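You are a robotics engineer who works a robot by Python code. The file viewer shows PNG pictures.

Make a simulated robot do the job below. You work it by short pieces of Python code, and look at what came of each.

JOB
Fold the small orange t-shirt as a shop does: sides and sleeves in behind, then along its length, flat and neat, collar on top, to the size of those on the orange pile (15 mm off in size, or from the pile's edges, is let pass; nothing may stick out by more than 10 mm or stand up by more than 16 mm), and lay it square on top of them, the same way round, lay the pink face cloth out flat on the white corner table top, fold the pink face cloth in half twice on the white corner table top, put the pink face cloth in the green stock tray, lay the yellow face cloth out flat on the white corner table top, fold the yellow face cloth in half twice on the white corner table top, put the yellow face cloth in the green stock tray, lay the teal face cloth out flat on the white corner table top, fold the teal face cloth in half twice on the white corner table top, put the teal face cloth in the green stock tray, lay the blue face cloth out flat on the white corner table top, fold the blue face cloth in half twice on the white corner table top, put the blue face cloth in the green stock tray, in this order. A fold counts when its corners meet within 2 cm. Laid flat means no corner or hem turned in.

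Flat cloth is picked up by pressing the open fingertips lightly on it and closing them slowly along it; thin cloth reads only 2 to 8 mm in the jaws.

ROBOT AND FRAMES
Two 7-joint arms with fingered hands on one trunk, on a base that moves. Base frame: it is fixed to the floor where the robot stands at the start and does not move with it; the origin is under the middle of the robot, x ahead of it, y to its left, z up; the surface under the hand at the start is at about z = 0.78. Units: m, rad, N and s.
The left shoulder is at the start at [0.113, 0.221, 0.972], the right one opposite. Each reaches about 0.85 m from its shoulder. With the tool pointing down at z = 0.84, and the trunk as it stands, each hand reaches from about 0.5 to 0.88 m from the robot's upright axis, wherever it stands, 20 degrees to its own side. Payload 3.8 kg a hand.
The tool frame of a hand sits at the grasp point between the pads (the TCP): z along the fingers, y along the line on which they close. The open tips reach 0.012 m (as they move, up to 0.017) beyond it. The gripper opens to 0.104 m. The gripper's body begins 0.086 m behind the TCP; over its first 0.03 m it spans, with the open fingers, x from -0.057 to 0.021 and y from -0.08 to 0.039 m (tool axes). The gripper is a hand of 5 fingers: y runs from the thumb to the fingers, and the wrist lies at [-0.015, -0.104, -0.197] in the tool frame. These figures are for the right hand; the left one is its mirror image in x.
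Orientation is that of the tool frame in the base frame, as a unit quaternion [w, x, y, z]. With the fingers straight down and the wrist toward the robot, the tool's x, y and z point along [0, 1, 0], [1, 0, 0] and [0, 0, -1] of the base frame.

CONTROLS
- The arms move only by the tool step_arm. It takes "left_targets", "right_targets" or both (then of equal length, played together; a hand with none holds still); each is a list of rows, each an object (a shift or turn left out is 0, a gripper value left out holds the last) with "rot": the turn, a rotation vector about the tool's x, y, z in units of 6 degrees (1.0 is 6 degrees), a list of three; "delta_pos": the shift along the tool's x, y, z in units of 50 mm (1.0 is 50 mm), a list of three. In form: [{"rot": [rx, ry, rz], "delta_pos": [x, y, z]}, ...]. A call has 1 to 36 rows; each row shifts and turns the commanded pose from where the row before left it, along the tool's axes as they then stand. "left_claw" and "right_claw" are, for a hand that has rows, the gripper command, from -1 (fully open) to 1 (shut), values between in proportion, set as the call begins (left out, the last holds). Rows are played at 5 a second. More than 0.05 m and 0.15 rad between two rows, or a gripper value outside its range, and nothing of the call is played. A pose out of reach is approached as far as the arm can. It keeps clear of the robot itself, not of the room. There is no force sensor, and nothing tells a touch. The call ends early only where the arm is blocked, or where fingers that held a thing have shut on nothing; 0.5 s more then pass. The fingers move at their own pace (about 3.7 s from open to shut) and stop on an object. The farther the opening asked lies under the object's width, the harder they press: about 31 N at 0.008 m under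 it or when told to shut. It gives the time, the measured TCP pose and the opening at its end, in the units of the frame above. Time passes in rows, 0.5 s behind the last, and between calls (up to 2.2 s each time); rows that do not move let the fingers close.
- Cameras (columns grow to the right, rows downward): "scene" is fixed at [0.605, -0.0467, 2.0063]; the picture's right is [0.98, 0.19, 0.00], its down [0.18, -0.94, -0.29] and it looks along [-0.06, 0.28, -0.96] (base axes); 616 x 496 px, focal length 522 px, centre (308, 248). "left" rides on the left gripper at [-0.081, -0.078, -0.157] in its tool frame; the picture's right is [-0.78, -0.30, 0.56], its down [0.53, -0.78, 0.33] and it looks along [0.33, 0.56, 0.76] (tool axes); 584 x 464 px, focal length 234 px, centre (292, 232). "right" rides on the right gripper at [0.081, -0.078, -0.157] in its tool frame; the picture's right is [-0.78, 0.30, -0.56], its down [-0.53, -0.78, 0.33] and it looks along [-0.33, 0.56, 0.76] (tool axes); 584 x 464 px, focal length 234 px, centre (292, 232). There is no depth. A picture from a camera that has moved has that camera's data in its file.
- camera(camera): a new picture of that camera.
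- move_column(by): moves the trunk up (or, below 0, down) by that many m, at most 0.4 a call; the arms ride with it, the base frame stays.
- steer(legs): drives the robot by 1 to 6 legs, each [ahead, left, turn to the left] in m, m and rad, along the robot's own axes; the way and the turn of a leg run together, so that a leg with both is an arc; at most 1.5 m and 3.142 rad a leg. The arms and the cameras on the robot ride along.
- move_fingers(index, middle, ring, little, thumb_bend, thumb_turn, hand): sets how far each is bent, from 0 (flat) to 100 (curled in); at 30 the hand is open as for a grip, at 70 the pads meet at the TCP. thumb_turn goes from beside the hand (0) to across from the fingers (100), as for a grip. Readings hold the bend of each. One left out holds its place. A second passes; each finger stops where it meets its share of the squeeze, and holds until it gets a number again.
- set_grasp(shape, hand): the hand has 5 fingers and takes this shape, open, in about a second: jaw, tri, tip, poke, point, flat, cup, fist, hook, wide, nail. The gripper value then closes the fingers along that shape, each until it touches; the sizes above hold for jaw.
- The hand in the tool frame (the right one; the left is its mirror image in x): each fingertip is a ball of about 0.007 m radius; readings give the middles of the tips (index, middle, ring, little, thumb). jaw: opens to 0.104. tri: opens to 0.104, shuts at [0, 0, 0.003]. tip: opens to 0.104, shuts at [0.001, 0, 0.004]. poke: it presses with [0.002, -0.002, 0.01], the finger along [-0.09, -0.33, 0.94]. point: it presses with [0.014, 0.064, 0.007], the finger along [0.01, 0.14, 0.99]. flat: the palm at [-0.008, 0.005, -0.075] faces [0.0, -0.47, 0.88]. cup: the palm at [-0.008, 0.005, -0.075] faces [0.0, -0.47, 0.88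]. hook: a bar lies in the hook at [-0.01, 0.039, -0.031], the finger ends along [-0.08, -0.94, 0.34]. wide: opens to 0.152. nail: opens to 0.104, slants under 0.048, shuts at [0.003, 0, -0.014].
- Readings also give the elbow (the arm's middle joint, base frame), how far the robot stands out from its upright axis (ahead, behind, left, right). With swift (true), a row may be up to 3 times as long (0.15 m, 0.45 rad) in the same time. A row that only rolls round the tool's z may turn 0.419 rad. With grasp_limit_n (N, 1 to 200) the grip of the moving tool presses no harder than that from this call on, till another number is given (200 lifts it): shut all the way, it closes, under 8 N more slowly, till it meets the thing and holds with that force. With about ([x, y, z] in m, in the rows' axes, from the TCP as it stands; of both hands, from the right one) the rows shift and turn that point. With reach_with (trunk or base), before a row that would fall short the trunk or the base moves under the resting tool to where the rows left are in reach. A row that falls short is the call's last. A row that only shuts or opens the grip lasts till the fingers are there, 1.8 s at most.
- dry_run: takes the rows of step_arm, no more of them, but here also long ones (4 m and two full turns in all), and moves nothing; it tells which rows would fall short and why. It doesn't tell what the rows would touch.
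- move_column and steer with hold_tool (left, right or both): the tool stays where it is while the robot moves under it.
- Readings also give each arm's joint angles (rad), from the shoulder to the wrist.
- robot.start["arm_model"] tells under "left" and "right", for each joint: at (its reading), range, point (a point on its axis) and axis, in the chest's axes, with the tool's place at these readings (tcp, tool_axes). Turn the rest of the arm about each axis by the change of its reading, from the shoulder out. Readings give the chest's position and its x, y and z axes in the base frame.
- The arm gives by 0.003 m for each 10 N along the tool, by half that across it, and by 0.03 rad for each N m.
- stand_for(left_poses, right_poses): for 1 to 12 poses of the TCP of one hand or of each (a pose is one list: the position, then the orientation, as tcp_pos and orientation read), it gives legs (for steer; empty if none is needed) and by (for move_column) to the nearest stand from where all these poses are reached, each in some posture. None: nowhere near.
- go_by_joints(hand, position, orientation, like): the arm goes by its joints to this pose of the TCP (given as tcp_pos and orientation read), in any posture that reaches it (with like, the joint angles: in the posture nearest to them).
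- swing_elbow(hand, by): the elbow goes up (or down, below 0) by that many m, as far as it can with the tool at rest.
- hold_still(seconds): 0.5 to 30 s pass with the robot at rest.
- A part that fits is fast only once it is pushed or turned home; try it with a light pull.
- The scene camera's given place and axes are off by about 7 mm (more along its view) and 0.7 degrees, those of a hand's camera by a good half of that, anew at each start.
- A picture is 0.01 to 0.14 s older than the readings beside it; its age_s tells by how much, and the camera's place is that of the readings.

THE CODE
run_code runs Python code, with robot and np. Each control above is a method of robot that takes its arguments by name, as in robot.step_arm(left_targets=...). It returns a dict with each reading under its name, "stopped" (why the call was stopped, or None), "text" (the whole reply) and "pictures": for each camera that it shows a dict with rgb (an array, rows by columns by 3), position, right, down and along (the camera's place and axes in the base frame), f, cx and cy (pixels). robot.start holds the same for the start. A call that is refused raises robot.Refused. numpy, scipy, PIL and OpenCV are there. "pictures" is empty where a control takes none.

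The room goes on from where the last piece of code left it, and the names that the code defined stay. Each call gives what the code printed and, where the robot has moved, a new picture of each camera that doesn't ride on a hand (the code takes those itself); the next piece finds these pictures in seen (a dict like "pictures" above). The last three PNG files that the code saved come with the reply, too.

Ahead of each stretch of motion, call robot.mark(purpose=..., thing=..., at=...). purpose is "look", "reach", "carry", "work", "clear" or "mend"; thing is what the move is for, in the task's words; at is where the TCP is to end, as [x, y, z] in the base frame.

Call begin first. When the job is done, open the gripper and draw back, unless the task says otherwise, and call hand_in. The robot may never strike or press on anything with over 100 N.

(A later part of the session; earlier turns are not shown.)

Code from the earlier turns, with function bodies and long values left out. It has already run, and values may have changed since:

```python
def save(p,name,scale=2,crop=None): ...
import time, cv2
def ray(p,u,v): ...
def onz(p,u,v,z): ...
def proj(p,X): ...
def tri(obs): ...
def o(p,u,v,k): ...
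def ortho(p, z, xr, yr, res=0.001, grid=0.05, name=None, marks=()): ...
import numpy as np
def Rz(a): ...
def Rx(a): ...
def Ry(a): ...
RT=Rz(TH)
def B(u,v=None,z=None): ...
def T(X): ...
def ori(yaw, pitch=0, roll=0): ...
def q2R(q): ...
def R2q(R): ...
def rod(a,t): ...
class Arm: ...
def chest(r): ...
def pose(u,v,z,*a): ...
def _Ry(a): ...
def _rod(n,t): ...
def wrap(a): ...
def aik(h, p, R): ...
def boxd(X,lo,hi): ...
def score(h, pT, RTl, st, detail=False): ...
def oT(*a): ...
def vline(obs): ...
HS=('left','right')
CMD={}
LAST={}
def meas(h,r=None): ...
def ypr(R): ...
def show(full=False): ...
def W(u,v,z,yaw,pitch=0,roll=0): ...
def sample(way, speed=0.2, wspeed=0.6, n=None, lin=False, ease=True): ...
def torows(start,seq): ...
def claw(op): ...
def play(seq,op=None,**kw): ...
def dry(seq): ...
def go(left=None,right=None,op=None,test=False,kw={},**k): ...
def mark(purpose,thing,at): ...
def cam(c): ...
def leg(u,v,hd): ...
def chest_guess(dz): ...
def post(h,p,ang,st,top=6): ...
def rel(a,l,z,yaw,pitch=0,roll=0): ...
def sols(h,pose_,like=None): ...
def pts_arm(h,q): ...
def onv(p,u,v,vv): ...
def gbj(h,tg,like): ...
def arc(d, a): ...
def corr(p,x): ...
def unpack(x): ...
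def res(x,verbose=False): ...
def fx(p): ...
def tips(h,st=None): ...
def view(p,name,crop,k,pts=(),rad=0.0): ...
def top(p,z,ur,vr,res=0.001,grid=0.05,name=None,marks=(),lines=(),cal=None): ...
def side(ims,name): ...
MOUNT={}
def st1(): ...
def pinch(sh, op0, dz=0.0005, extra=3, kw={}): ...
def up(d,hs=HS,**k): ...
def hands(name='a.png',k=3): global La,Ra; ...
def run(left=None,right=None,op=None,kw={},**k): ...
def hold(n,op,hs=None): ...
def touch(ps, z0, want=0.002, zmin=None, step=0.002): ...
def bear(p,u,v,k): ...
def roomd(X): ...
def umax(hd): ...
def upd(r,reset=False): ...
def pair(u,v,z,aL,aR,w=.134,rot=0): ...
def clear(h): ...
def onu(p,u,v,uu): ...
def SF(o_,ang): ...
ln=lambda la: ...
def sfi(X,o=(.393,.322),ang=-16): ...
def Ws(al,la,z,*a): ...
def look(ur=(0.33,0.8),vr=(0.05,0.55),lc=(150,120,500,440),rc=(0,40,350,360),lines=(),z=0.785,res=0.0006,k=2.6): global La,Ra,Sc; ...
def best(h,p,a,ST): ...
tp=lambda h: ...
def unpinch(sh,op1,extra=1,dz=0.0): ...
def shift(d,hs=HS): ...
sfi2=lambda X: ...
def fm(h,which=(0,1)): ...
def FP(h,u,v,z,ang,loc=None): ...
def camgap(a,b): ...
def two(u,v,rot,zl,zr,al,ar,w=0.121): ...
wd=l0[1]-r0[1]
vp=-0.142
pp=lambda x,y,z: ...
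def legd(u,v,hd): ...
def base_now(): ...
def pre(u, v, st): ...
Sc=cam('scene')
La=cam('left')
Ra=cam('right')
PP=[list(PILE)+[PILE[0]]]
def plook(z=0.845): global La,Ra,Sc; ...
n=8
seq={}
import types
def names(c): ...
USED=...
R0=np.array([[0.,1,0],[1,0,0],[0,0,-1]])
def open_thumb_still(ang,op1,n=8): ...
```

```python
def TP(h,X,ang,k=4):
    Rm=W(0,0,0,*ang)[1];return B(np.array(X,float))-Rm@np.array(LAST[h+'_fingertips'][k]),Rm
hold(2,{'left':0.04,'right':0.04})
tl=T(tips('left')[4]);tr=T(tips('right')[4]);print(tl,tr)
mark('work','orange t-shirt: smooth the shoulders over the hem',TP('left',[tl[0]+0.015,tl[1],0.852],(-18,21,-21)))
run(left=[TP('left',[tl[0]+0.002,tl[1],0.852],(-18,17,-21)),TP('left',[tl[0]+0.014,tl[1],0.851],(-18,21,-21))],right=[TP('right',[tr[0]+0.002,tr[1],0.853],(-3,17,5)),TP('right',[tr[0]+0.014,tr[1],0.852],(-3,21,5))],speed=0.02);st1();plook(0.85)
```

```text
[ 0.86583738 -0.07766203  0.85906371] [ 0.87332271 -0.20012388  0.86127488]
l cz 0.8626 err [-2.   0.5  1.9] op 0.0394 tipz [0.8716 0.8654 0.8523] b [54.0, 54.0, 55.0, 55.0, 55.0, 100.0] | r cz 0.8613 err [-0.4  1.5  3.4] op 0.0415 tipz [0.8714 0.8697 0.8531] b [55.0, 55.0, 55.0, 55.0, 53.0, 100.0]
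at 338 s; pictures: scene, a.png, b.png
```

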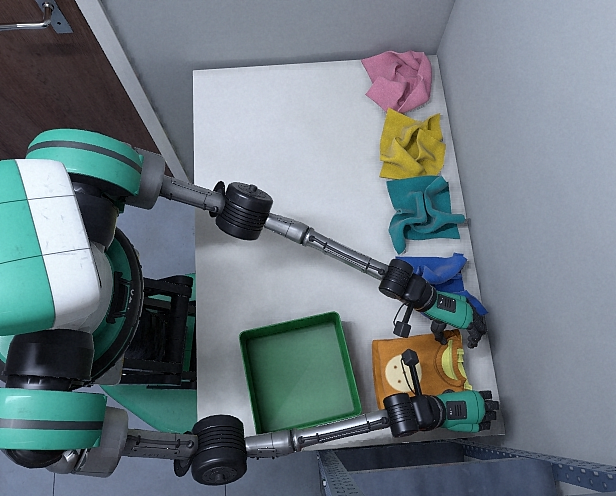

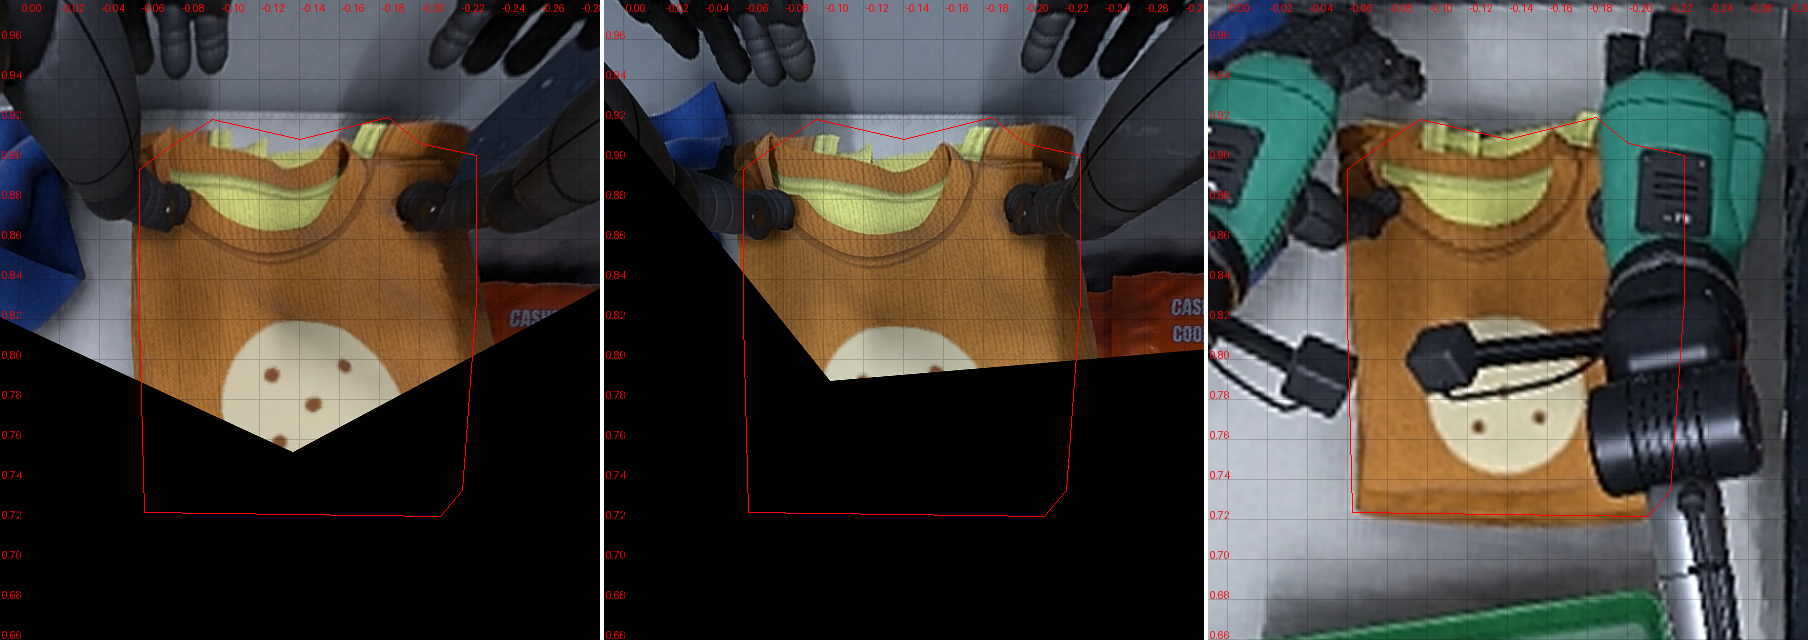

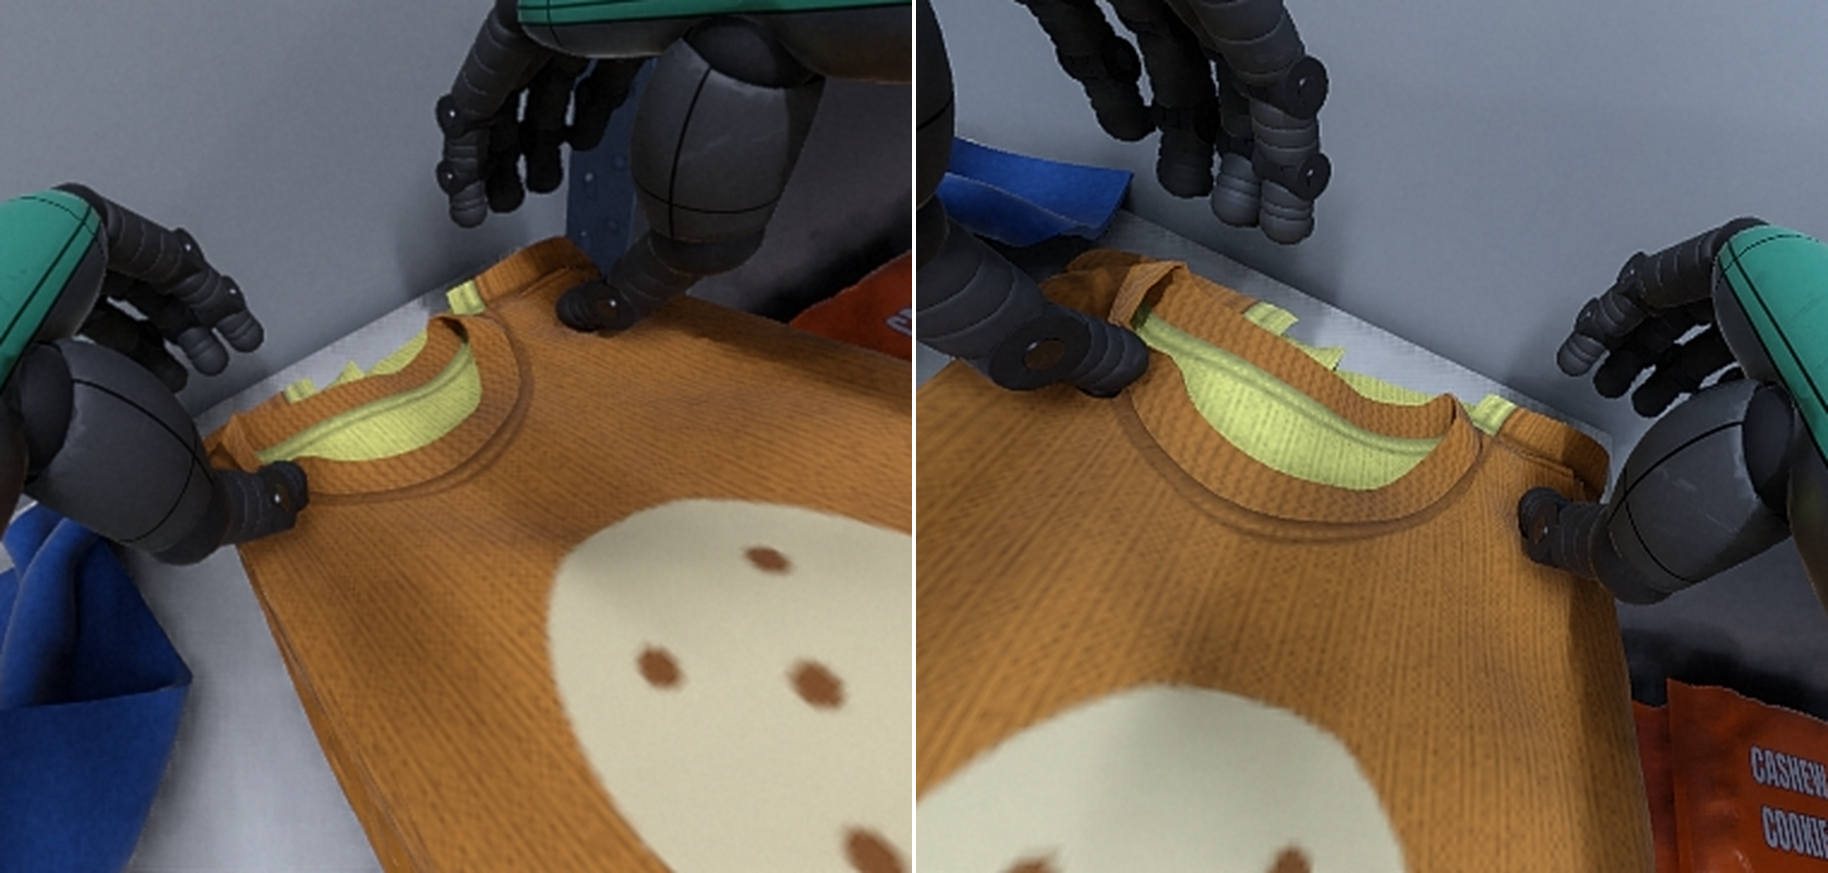

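```python
mark('clear','orange t-shirt',W(0.83,-0.04,0.93,-18,10,-15))
run(left=[W(0.893,-0.083,0.885,-18,18,-21),W(0.83,-0.02,0.93,-18,10,-12)],right=[W(0.902,-0.2,0.885,-3,18,5),W(0.83,-0.205,0.93,-3,10,3)],speed=0.1);clear('right');plook(0.85)
```

```text
right clearance 0.025 at [ 0.58 -0.25  1.07] wrist [ 0.691 -0.221  1.107]
at 340 s; pictures: scene, a.png, b.png
```

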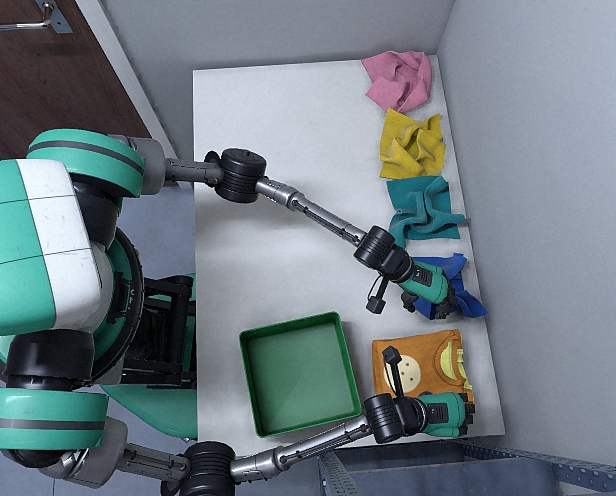

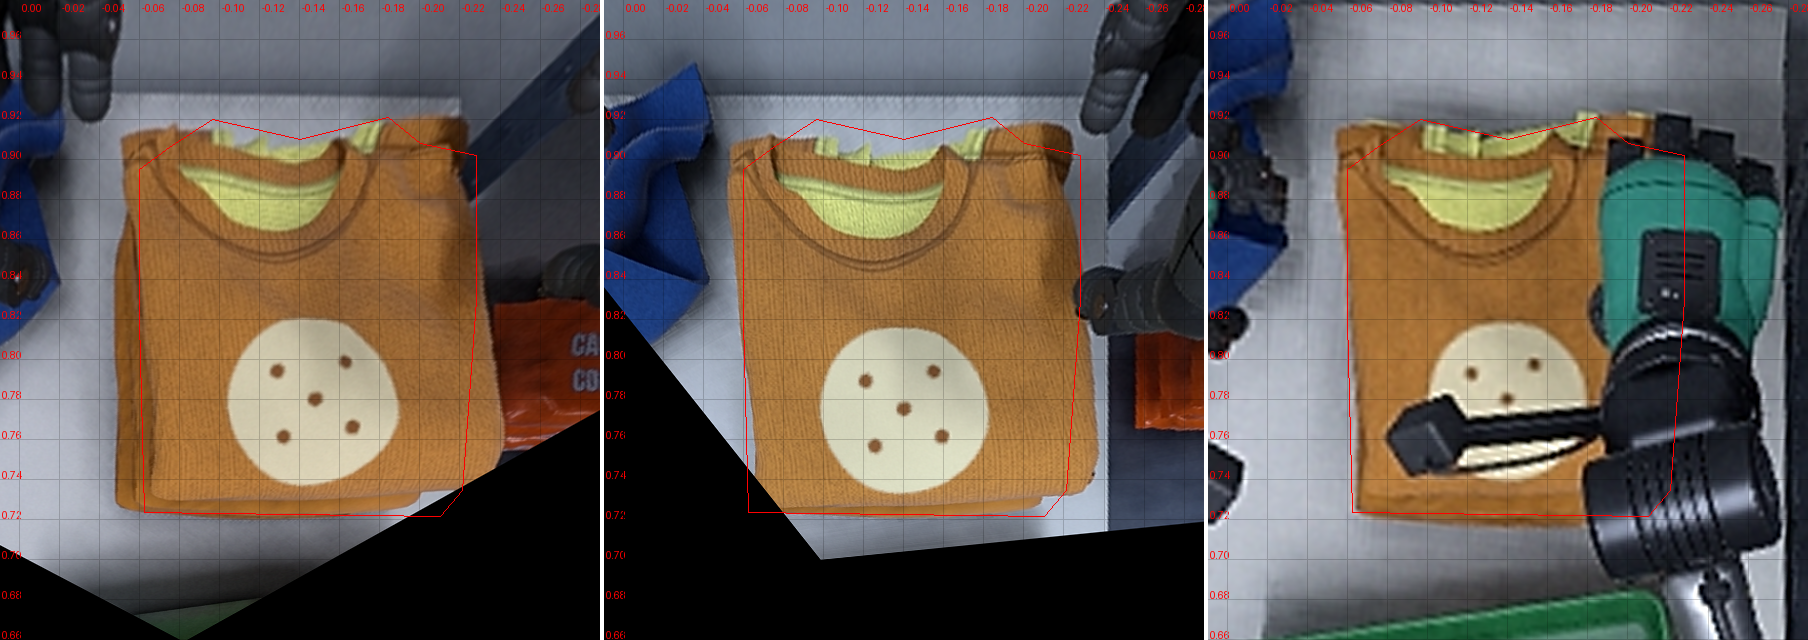

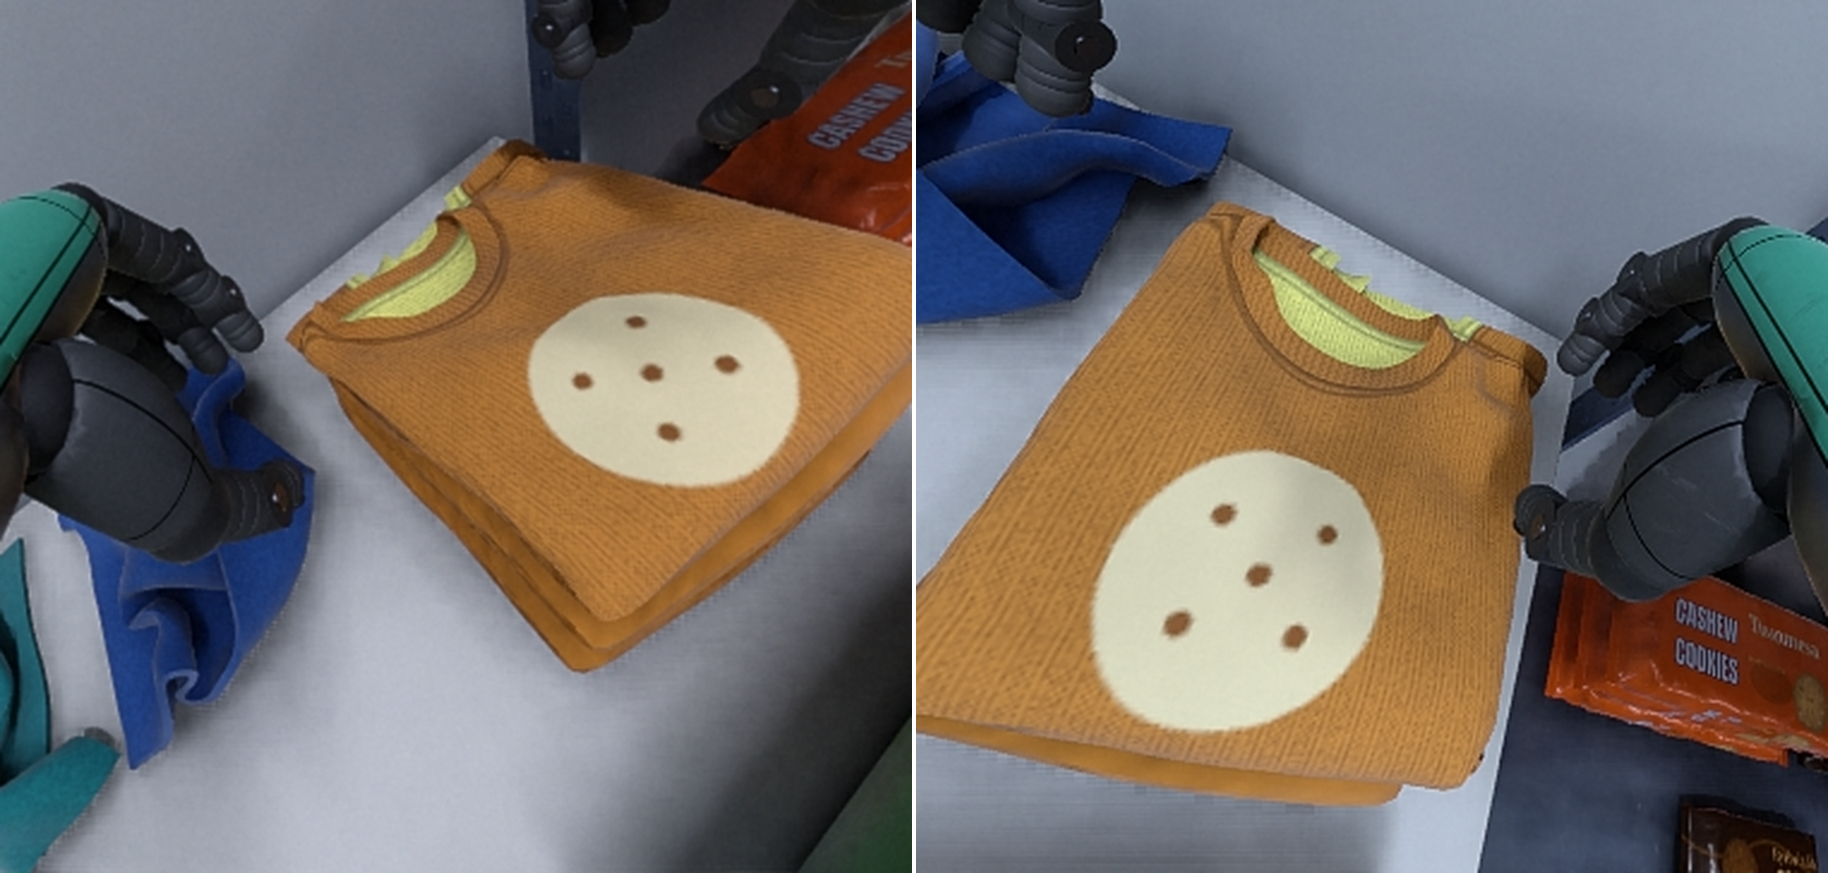

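```python
cL=corr(La,MOUNT['left']);cR=corr(Ra,MOUNT['right'])
lp=lambda x,y:(190+x/2.4,100+y/2.4);rp=lambda x,y:(14+(x-916)/2.4,100+y/2.4)
F_={'dot far-left':((582,381),(1223,514)),'dot far-right':((636,322),(1327,535)),'dot mid':((652,373),(1258,575)),'dot near-left':((669,432),(1178,623)),'dot near-right':((727,364),(1294,636)),
'neck L':((339,322),(1253,251)),'hem inner L':((347,284),(1317,247)),'hem inner R':((458,187),(1484,323)),'collar tip R':((443,213),(1440,315)),'hem corner R':((520,141),(1546,358)),'hem corner L':((286,340),(1218,203))}
for k,(a,b) in F_.items():
    X,e=tri([(cL,*lp(*a)),(cR,*rp(*b))]);print(k,T(X).round(3),e)
print(T(La['position']),T(Ra['position']))
side([view(La,'b.png',(295,145,435,255),6.5),view(Ra,'b.png',(125,170,290,280),6)],'b.png')
# dense stereo by plane sweep
zs=np.arange(0.825,0.89,0.001);cost=[]
def ortho_(q,p,z,ur=(0.71,0.935),vr=(-0.25,-0.04),res=0.0006):
    us=np.arange(ur[1],ur[0],-res);vs=np.arange(vr[1],vr[0],-res);U,V=np.meshgrid(us,vs,indexing='ij');uv=proj(q,np.stack([U,V,np.full_like(U,z)],-1)@RT.T).astype(np.float32)
    return cv2.remap(np.asarray(p['rgb']).astype(np.float32),uv[...,0]-0.5,uv[...,1]-0.5,cv2.INTER_LINEAR)
```

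```text
dot far-left [ 0.786 -0.121  0.871] [0.0015, 0.0015]
dot far-right [ 0.79  -0.152  0.87 ] [0.0014, 0.0014]
dot mid [ 0.773 -0.138  0.87 ] [0.0014, 0.0014]
dot near-left [ 0.757 -0.125  0.867] [0.0014, 0.0014]
dot near-right [ 0.761 -0.155  0.87 ] [0.0013, 0.0013]
neck L [ 0.889 -0.077  0.856] [0.002, 0.002]
hem inner L [ 0.91  -0.096  0.852] [0.0016, 0.0016]
hem inner R [ 0.923 -0.185  0.843] [0.0008, 0.0008]
collar tip R [ 0.905 -0.159  0.854] [0.0008, 0.0008]
hem corner R [ 0.913 -0.22   0.853] [0.0001, 0.0001]
hem corner L [ 0.912 -0.051  0.845] [0.002, 0.002]
[ 0.71432997 -0.03610967  1.0859    ] [ 0.72979884 -0.12290008  1.0756    ]
at 340 s; pictures: b.png
```

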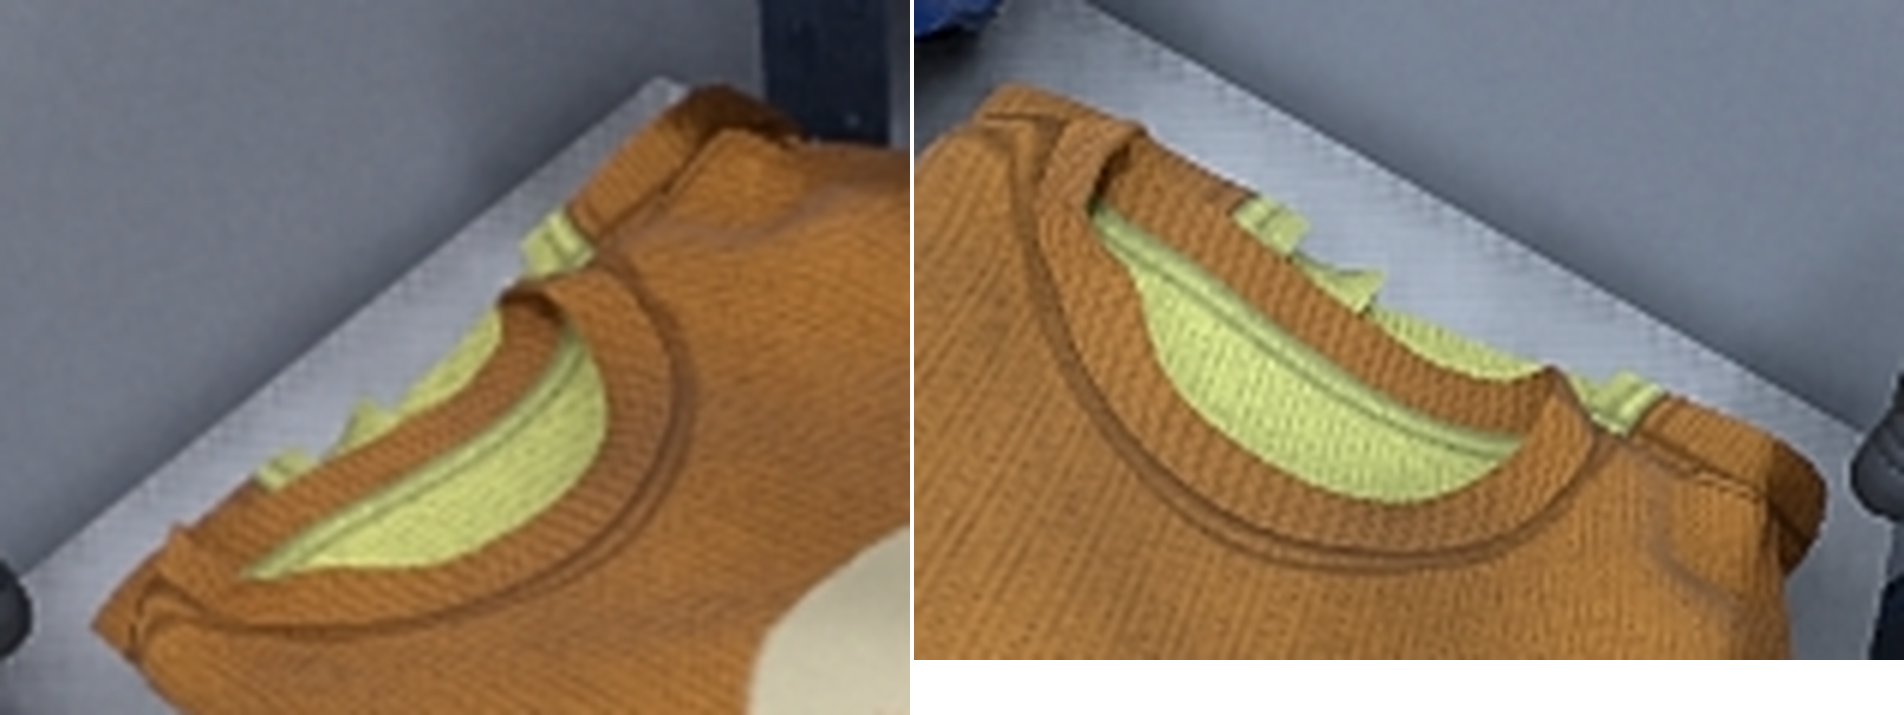

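```python
aN=(4,14,2)
mark('mend','orange t-shirt: draw the collar forward over the hem',TP('right',[0.9,-0.13,0.848],aN))
run(left=[W(0.83,0.04,0.935,-28,10,-12),W(0.84,0.085,0.92,-40,10,-15)],right=[TP('right',[0.84,-0.185,0.91],(0,12,3)),TP('right',[0.874,-0.128,0.87],aN)],speed=0.1)
for z in (0.853,0.848):
    run(right=[TP('right',[0.875,-0.128,z],aN)],speed=0.03);st1()
print(camgap(CMD['left'],CMD['right']))
def plook2(z=0.85):
    global Sc,La,Ra
    Sc=cam('scene');La=cam('left');Ra=cam('right')
    kw_=dict(res=0.0005,grid=0.02,lines=PP)
    side([top(La,z,(0.66,0.98),(-0.29,0.01),cal=MOUNT['left'],**kw_),top(Ra,z,(0.66,0.98),(-0.29,0.01),cal=MOUNT['right'],**kw_),top(Sc,z,(0.66,0.98),(-0.29,0.01),**kw_)],'a.png')
    def cr(p,h):
        c=proj(corr(p,MOUNT[h]),B(0.86,-0.14,0.85));x=int(np.clip(c[0]-130,0,584-260));y=int(np.clip(c[1]-100,0,464-220));return view(p,'b.png',(x,y,x+260,y+220),3.5)
    side([cr(La,'left'),cr(Ra,'right')],'b.png')
plook2()
```

```text
l cz 0.9200 err [-1.4 -0.1  1.3] op 0.0385 tipz [0.9231 0.9185 0.9136] b [54.0, 54.0, 55.0, 55.0, 55.0, 100.0] | r cz 0.8631 err [-0.7  0.2  1.1] op 0.0417 tipz [0.8673 0.8666 0.854 ] b [55.0, 55.0, 55.0, 55.0, 53.0, 100.0]
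l cz 0.9200 err [-1.5 -0.2  1.5] op 0.0385 tipz [0.9233 0.9187 0.9138] b [54.0, 54.0, 55.0, 55.0, 55.0, 100.0] | r cz 0.8581 err [-0.4  0.8  1.4] op 0.0417 tipz [0.8626 0.8619 0.8494] b [55.0, 55.0, 55.0, 55.0, 53.0, 100.0]
0.20324193851744693
at 344 s; pictures: scene, a.png, b.png
```

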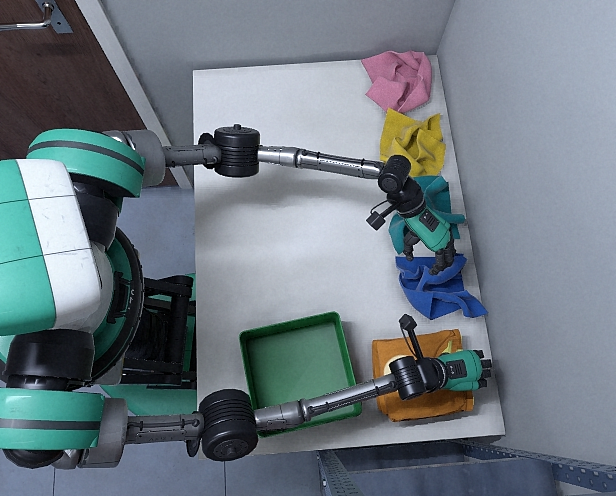

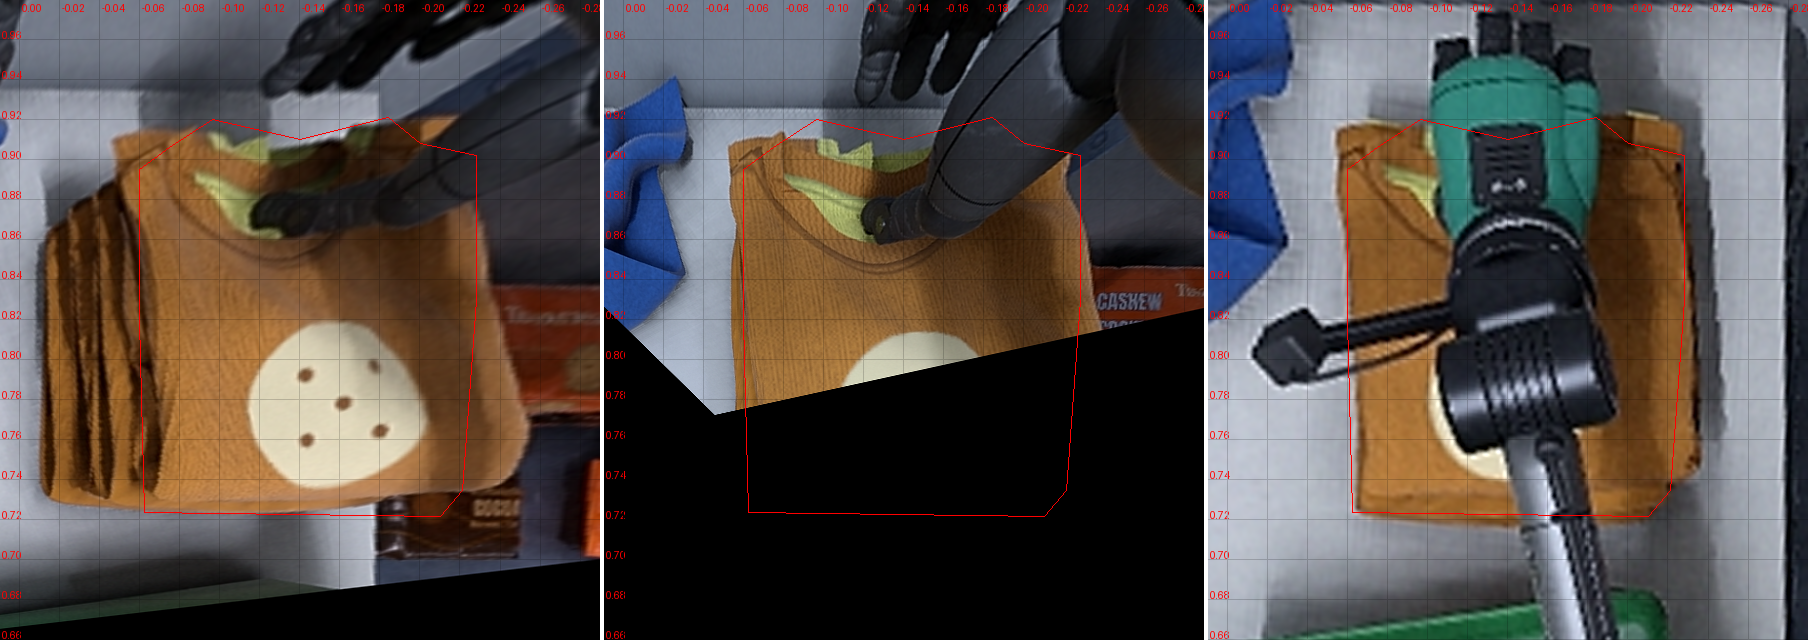

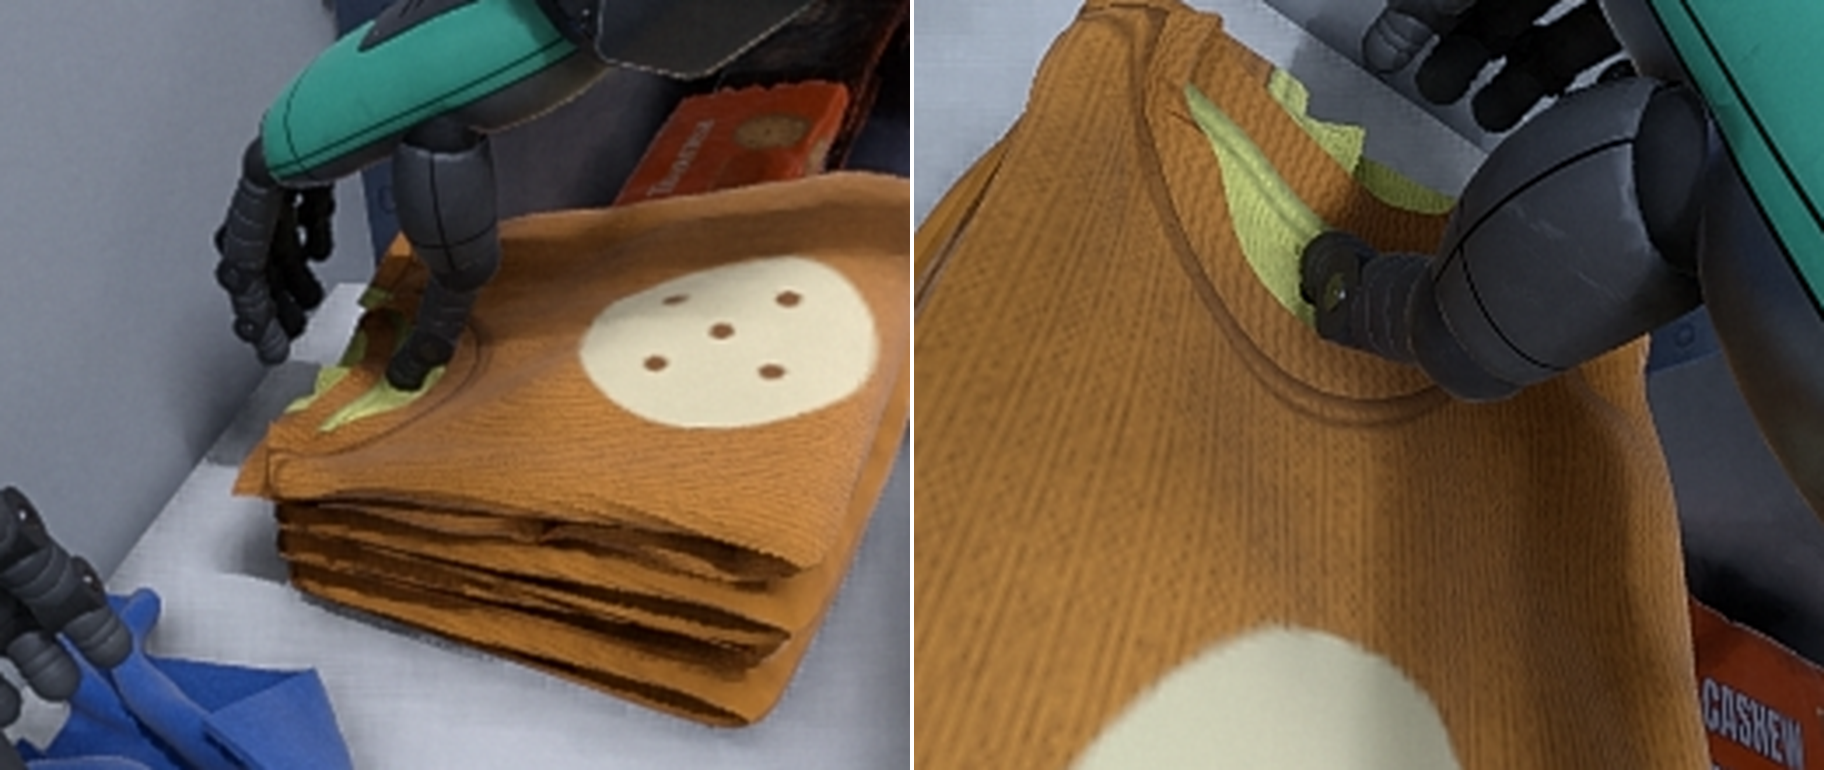

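```python
La0,Ra0,Sc0=La,Ra,Sc
run(right=[TP('right',[0.887,-0.130,0.8475],(4,16,2))],speed=0.02);st1();plook2()
c=proj(corr(La,MOUNT['left']),B(0.89,-0.14,0.85));x=int(c[0]-50);y=int(c[1]-55)
side([view(La0,'c.png',(x,y,x+110,y+110),8),view(La,'c.png',(x,y,x+110,y+110),8)],'c.png')
```

```text
l cz 0.9200 err [-1.5 -0.2  1.5] op 0.0385 tipz [0.9233 0.9187 0.9138] b [54.0, 54.0, 55.0, 55.0, 55.0, 100.0] | r cz 0.8585 err [-0.8  1.   1.6] op 0.0415 tipz [0.8641 0.8634 0.8491] b [55.0, 55.0, 55.0, 55.0, 53.0, 100.0]
at 345 s; pictures: scene, a.png, b.png, c.png
```

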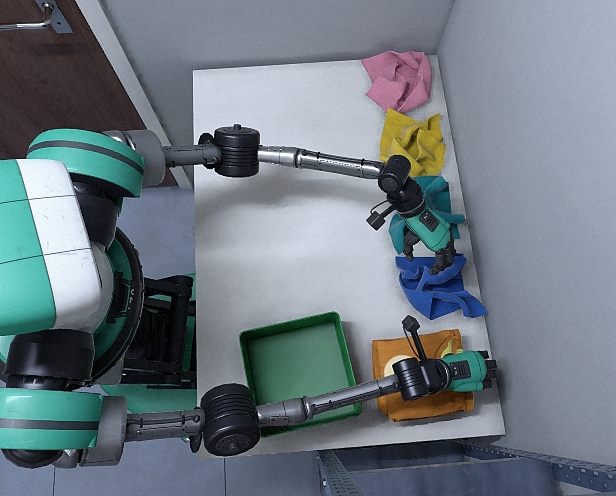

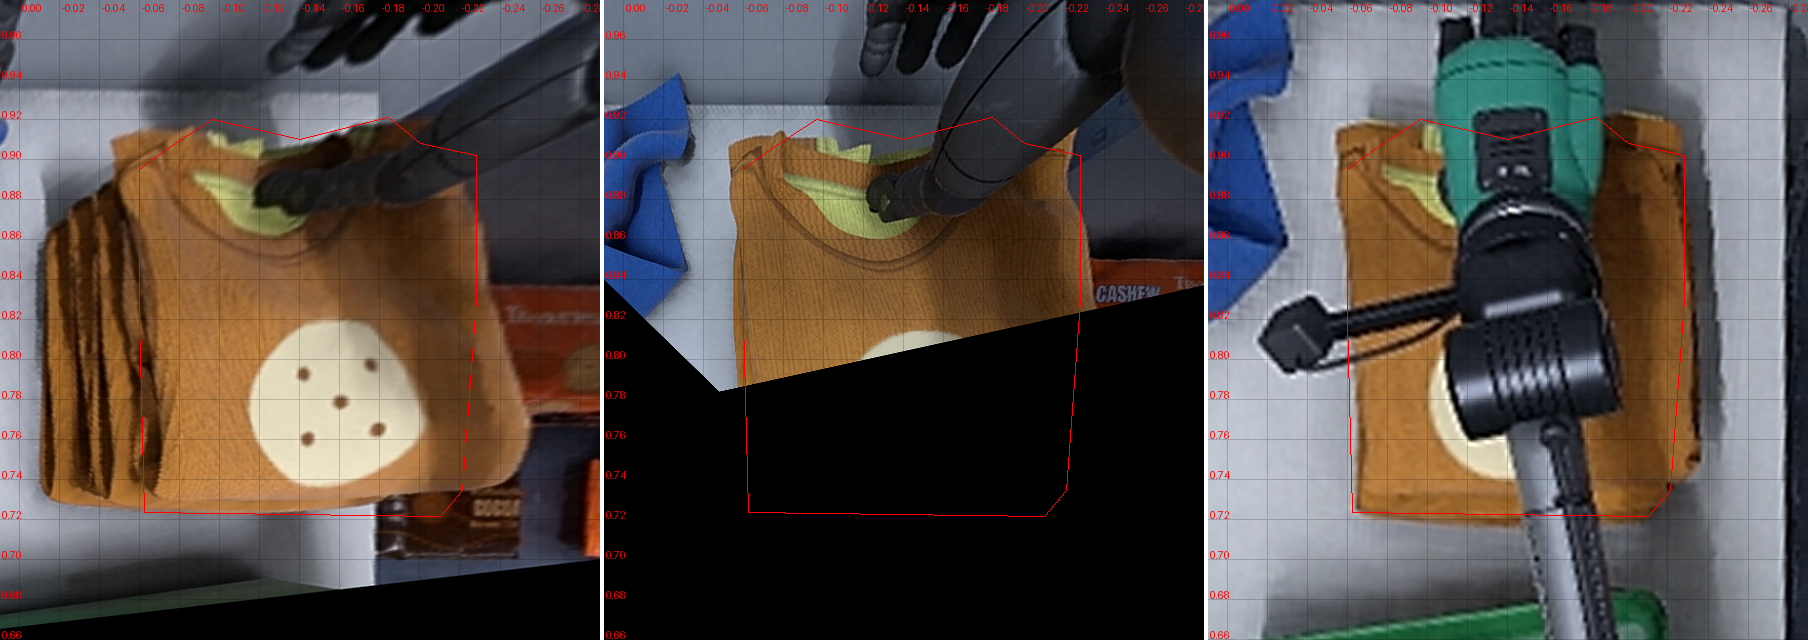

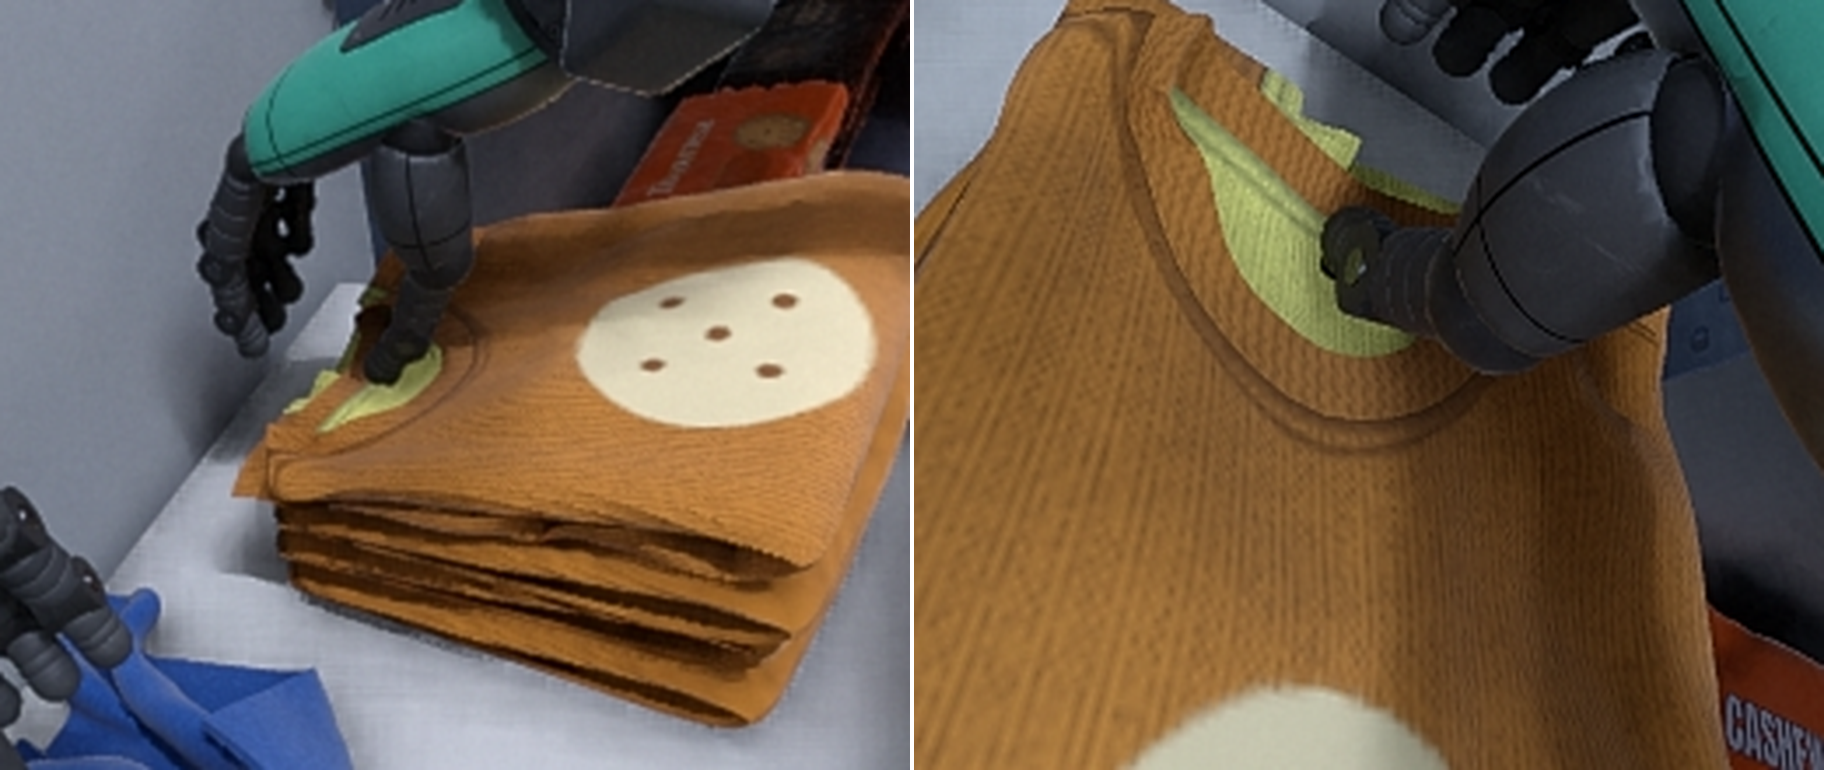

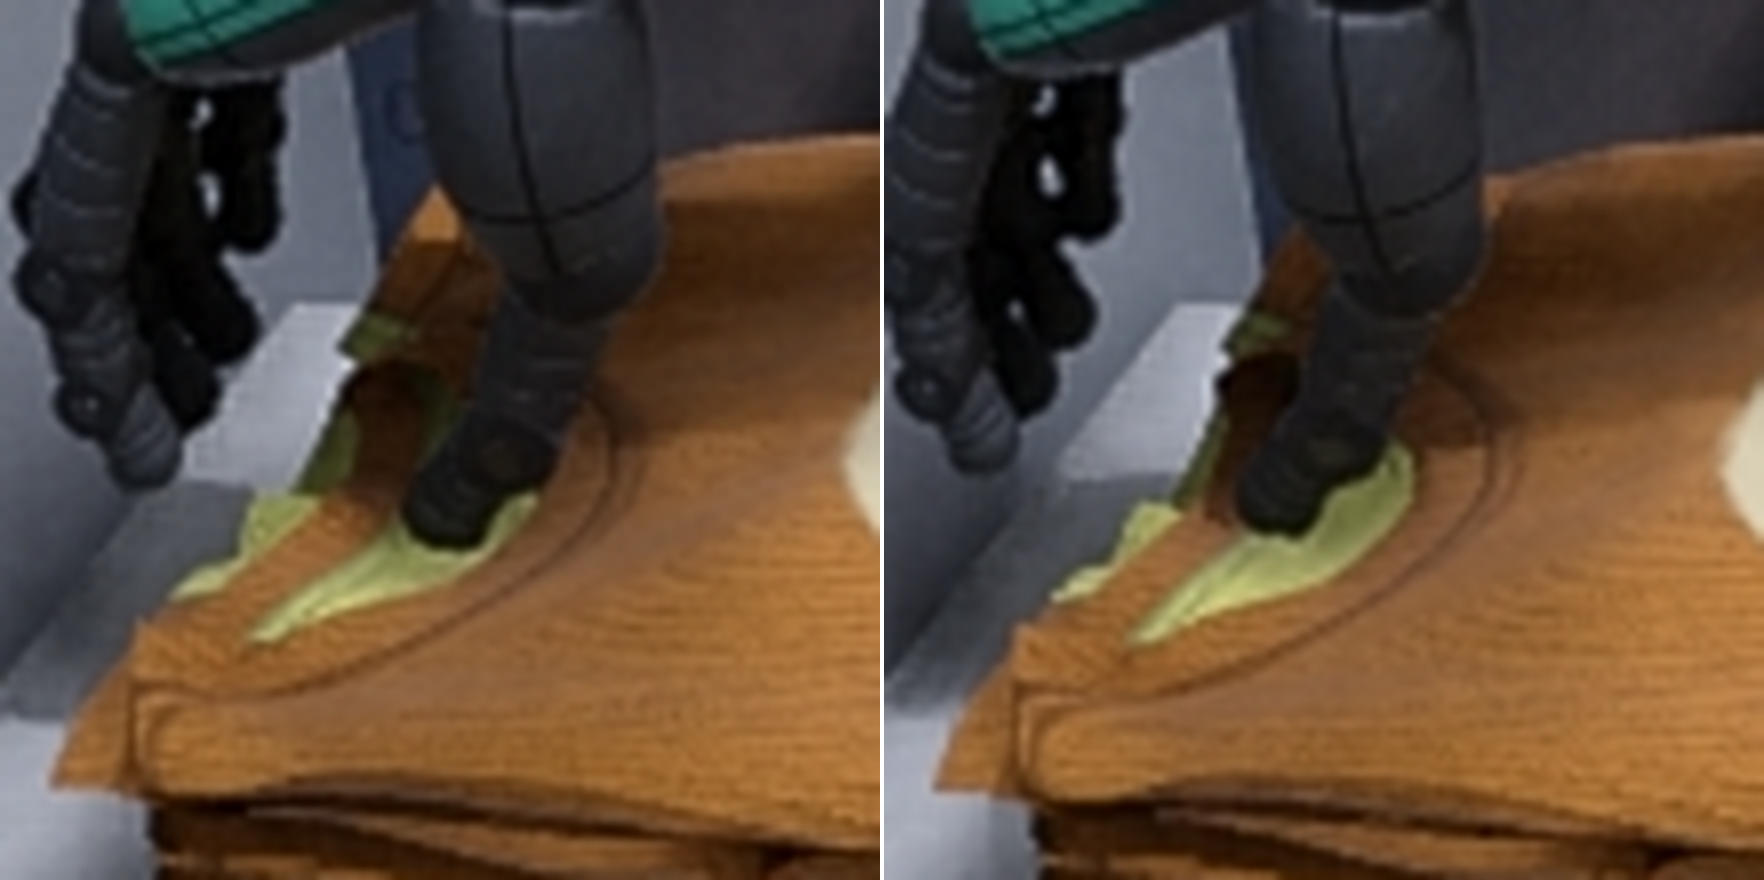

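```python
La0,Ra0,Sc0=La,Ra,Sc
run(right=[TP('right',[0.886,-0.130,0.844],(4,16,2))],speed=0.02);st1()
run(right=[TP('right',[0.898,-0.132,0.844],(4,18,2))],speed=0.02);st1();plook2()
side([view(La0,'c.png',(x,y,x+110,y+110),8),view(La,'c.png',(x,y,x+110,y+110),8)],'c.png')
```

```text
l cz 0.9200 err [-2.  -0.1  1.9] op 0.0385 tipz [0.9238 0.9192 0.9141] b [54.0, 54.0, 55.0, 55.0, 55.0, 100.0] | r cz 0.8550 err [-0.6  1.2  3.9] op 0.0394 tipz [0.8629 0.8622 0.849 ] b [55.0, 55.0, 55.0, 55.0, 56.0, 100.0]
l cz 0.9200 err [-2.1  0.1  1.7] op 0.0385 tipz [0.9236 0.919  0.9139] b [54.0, 54.0, 55.0, 55.0, 55.0, 100.0] | r cz 0.8548 err [-1.9  1.5  4.2] op 0.042 tipz [0.8638 0.8631 0.8472] b [55.0, 55.0, 55.0, 55.0, 53.0, 100.0]
at 348 s; pictures: scene, a.png, b.png, c.png
```

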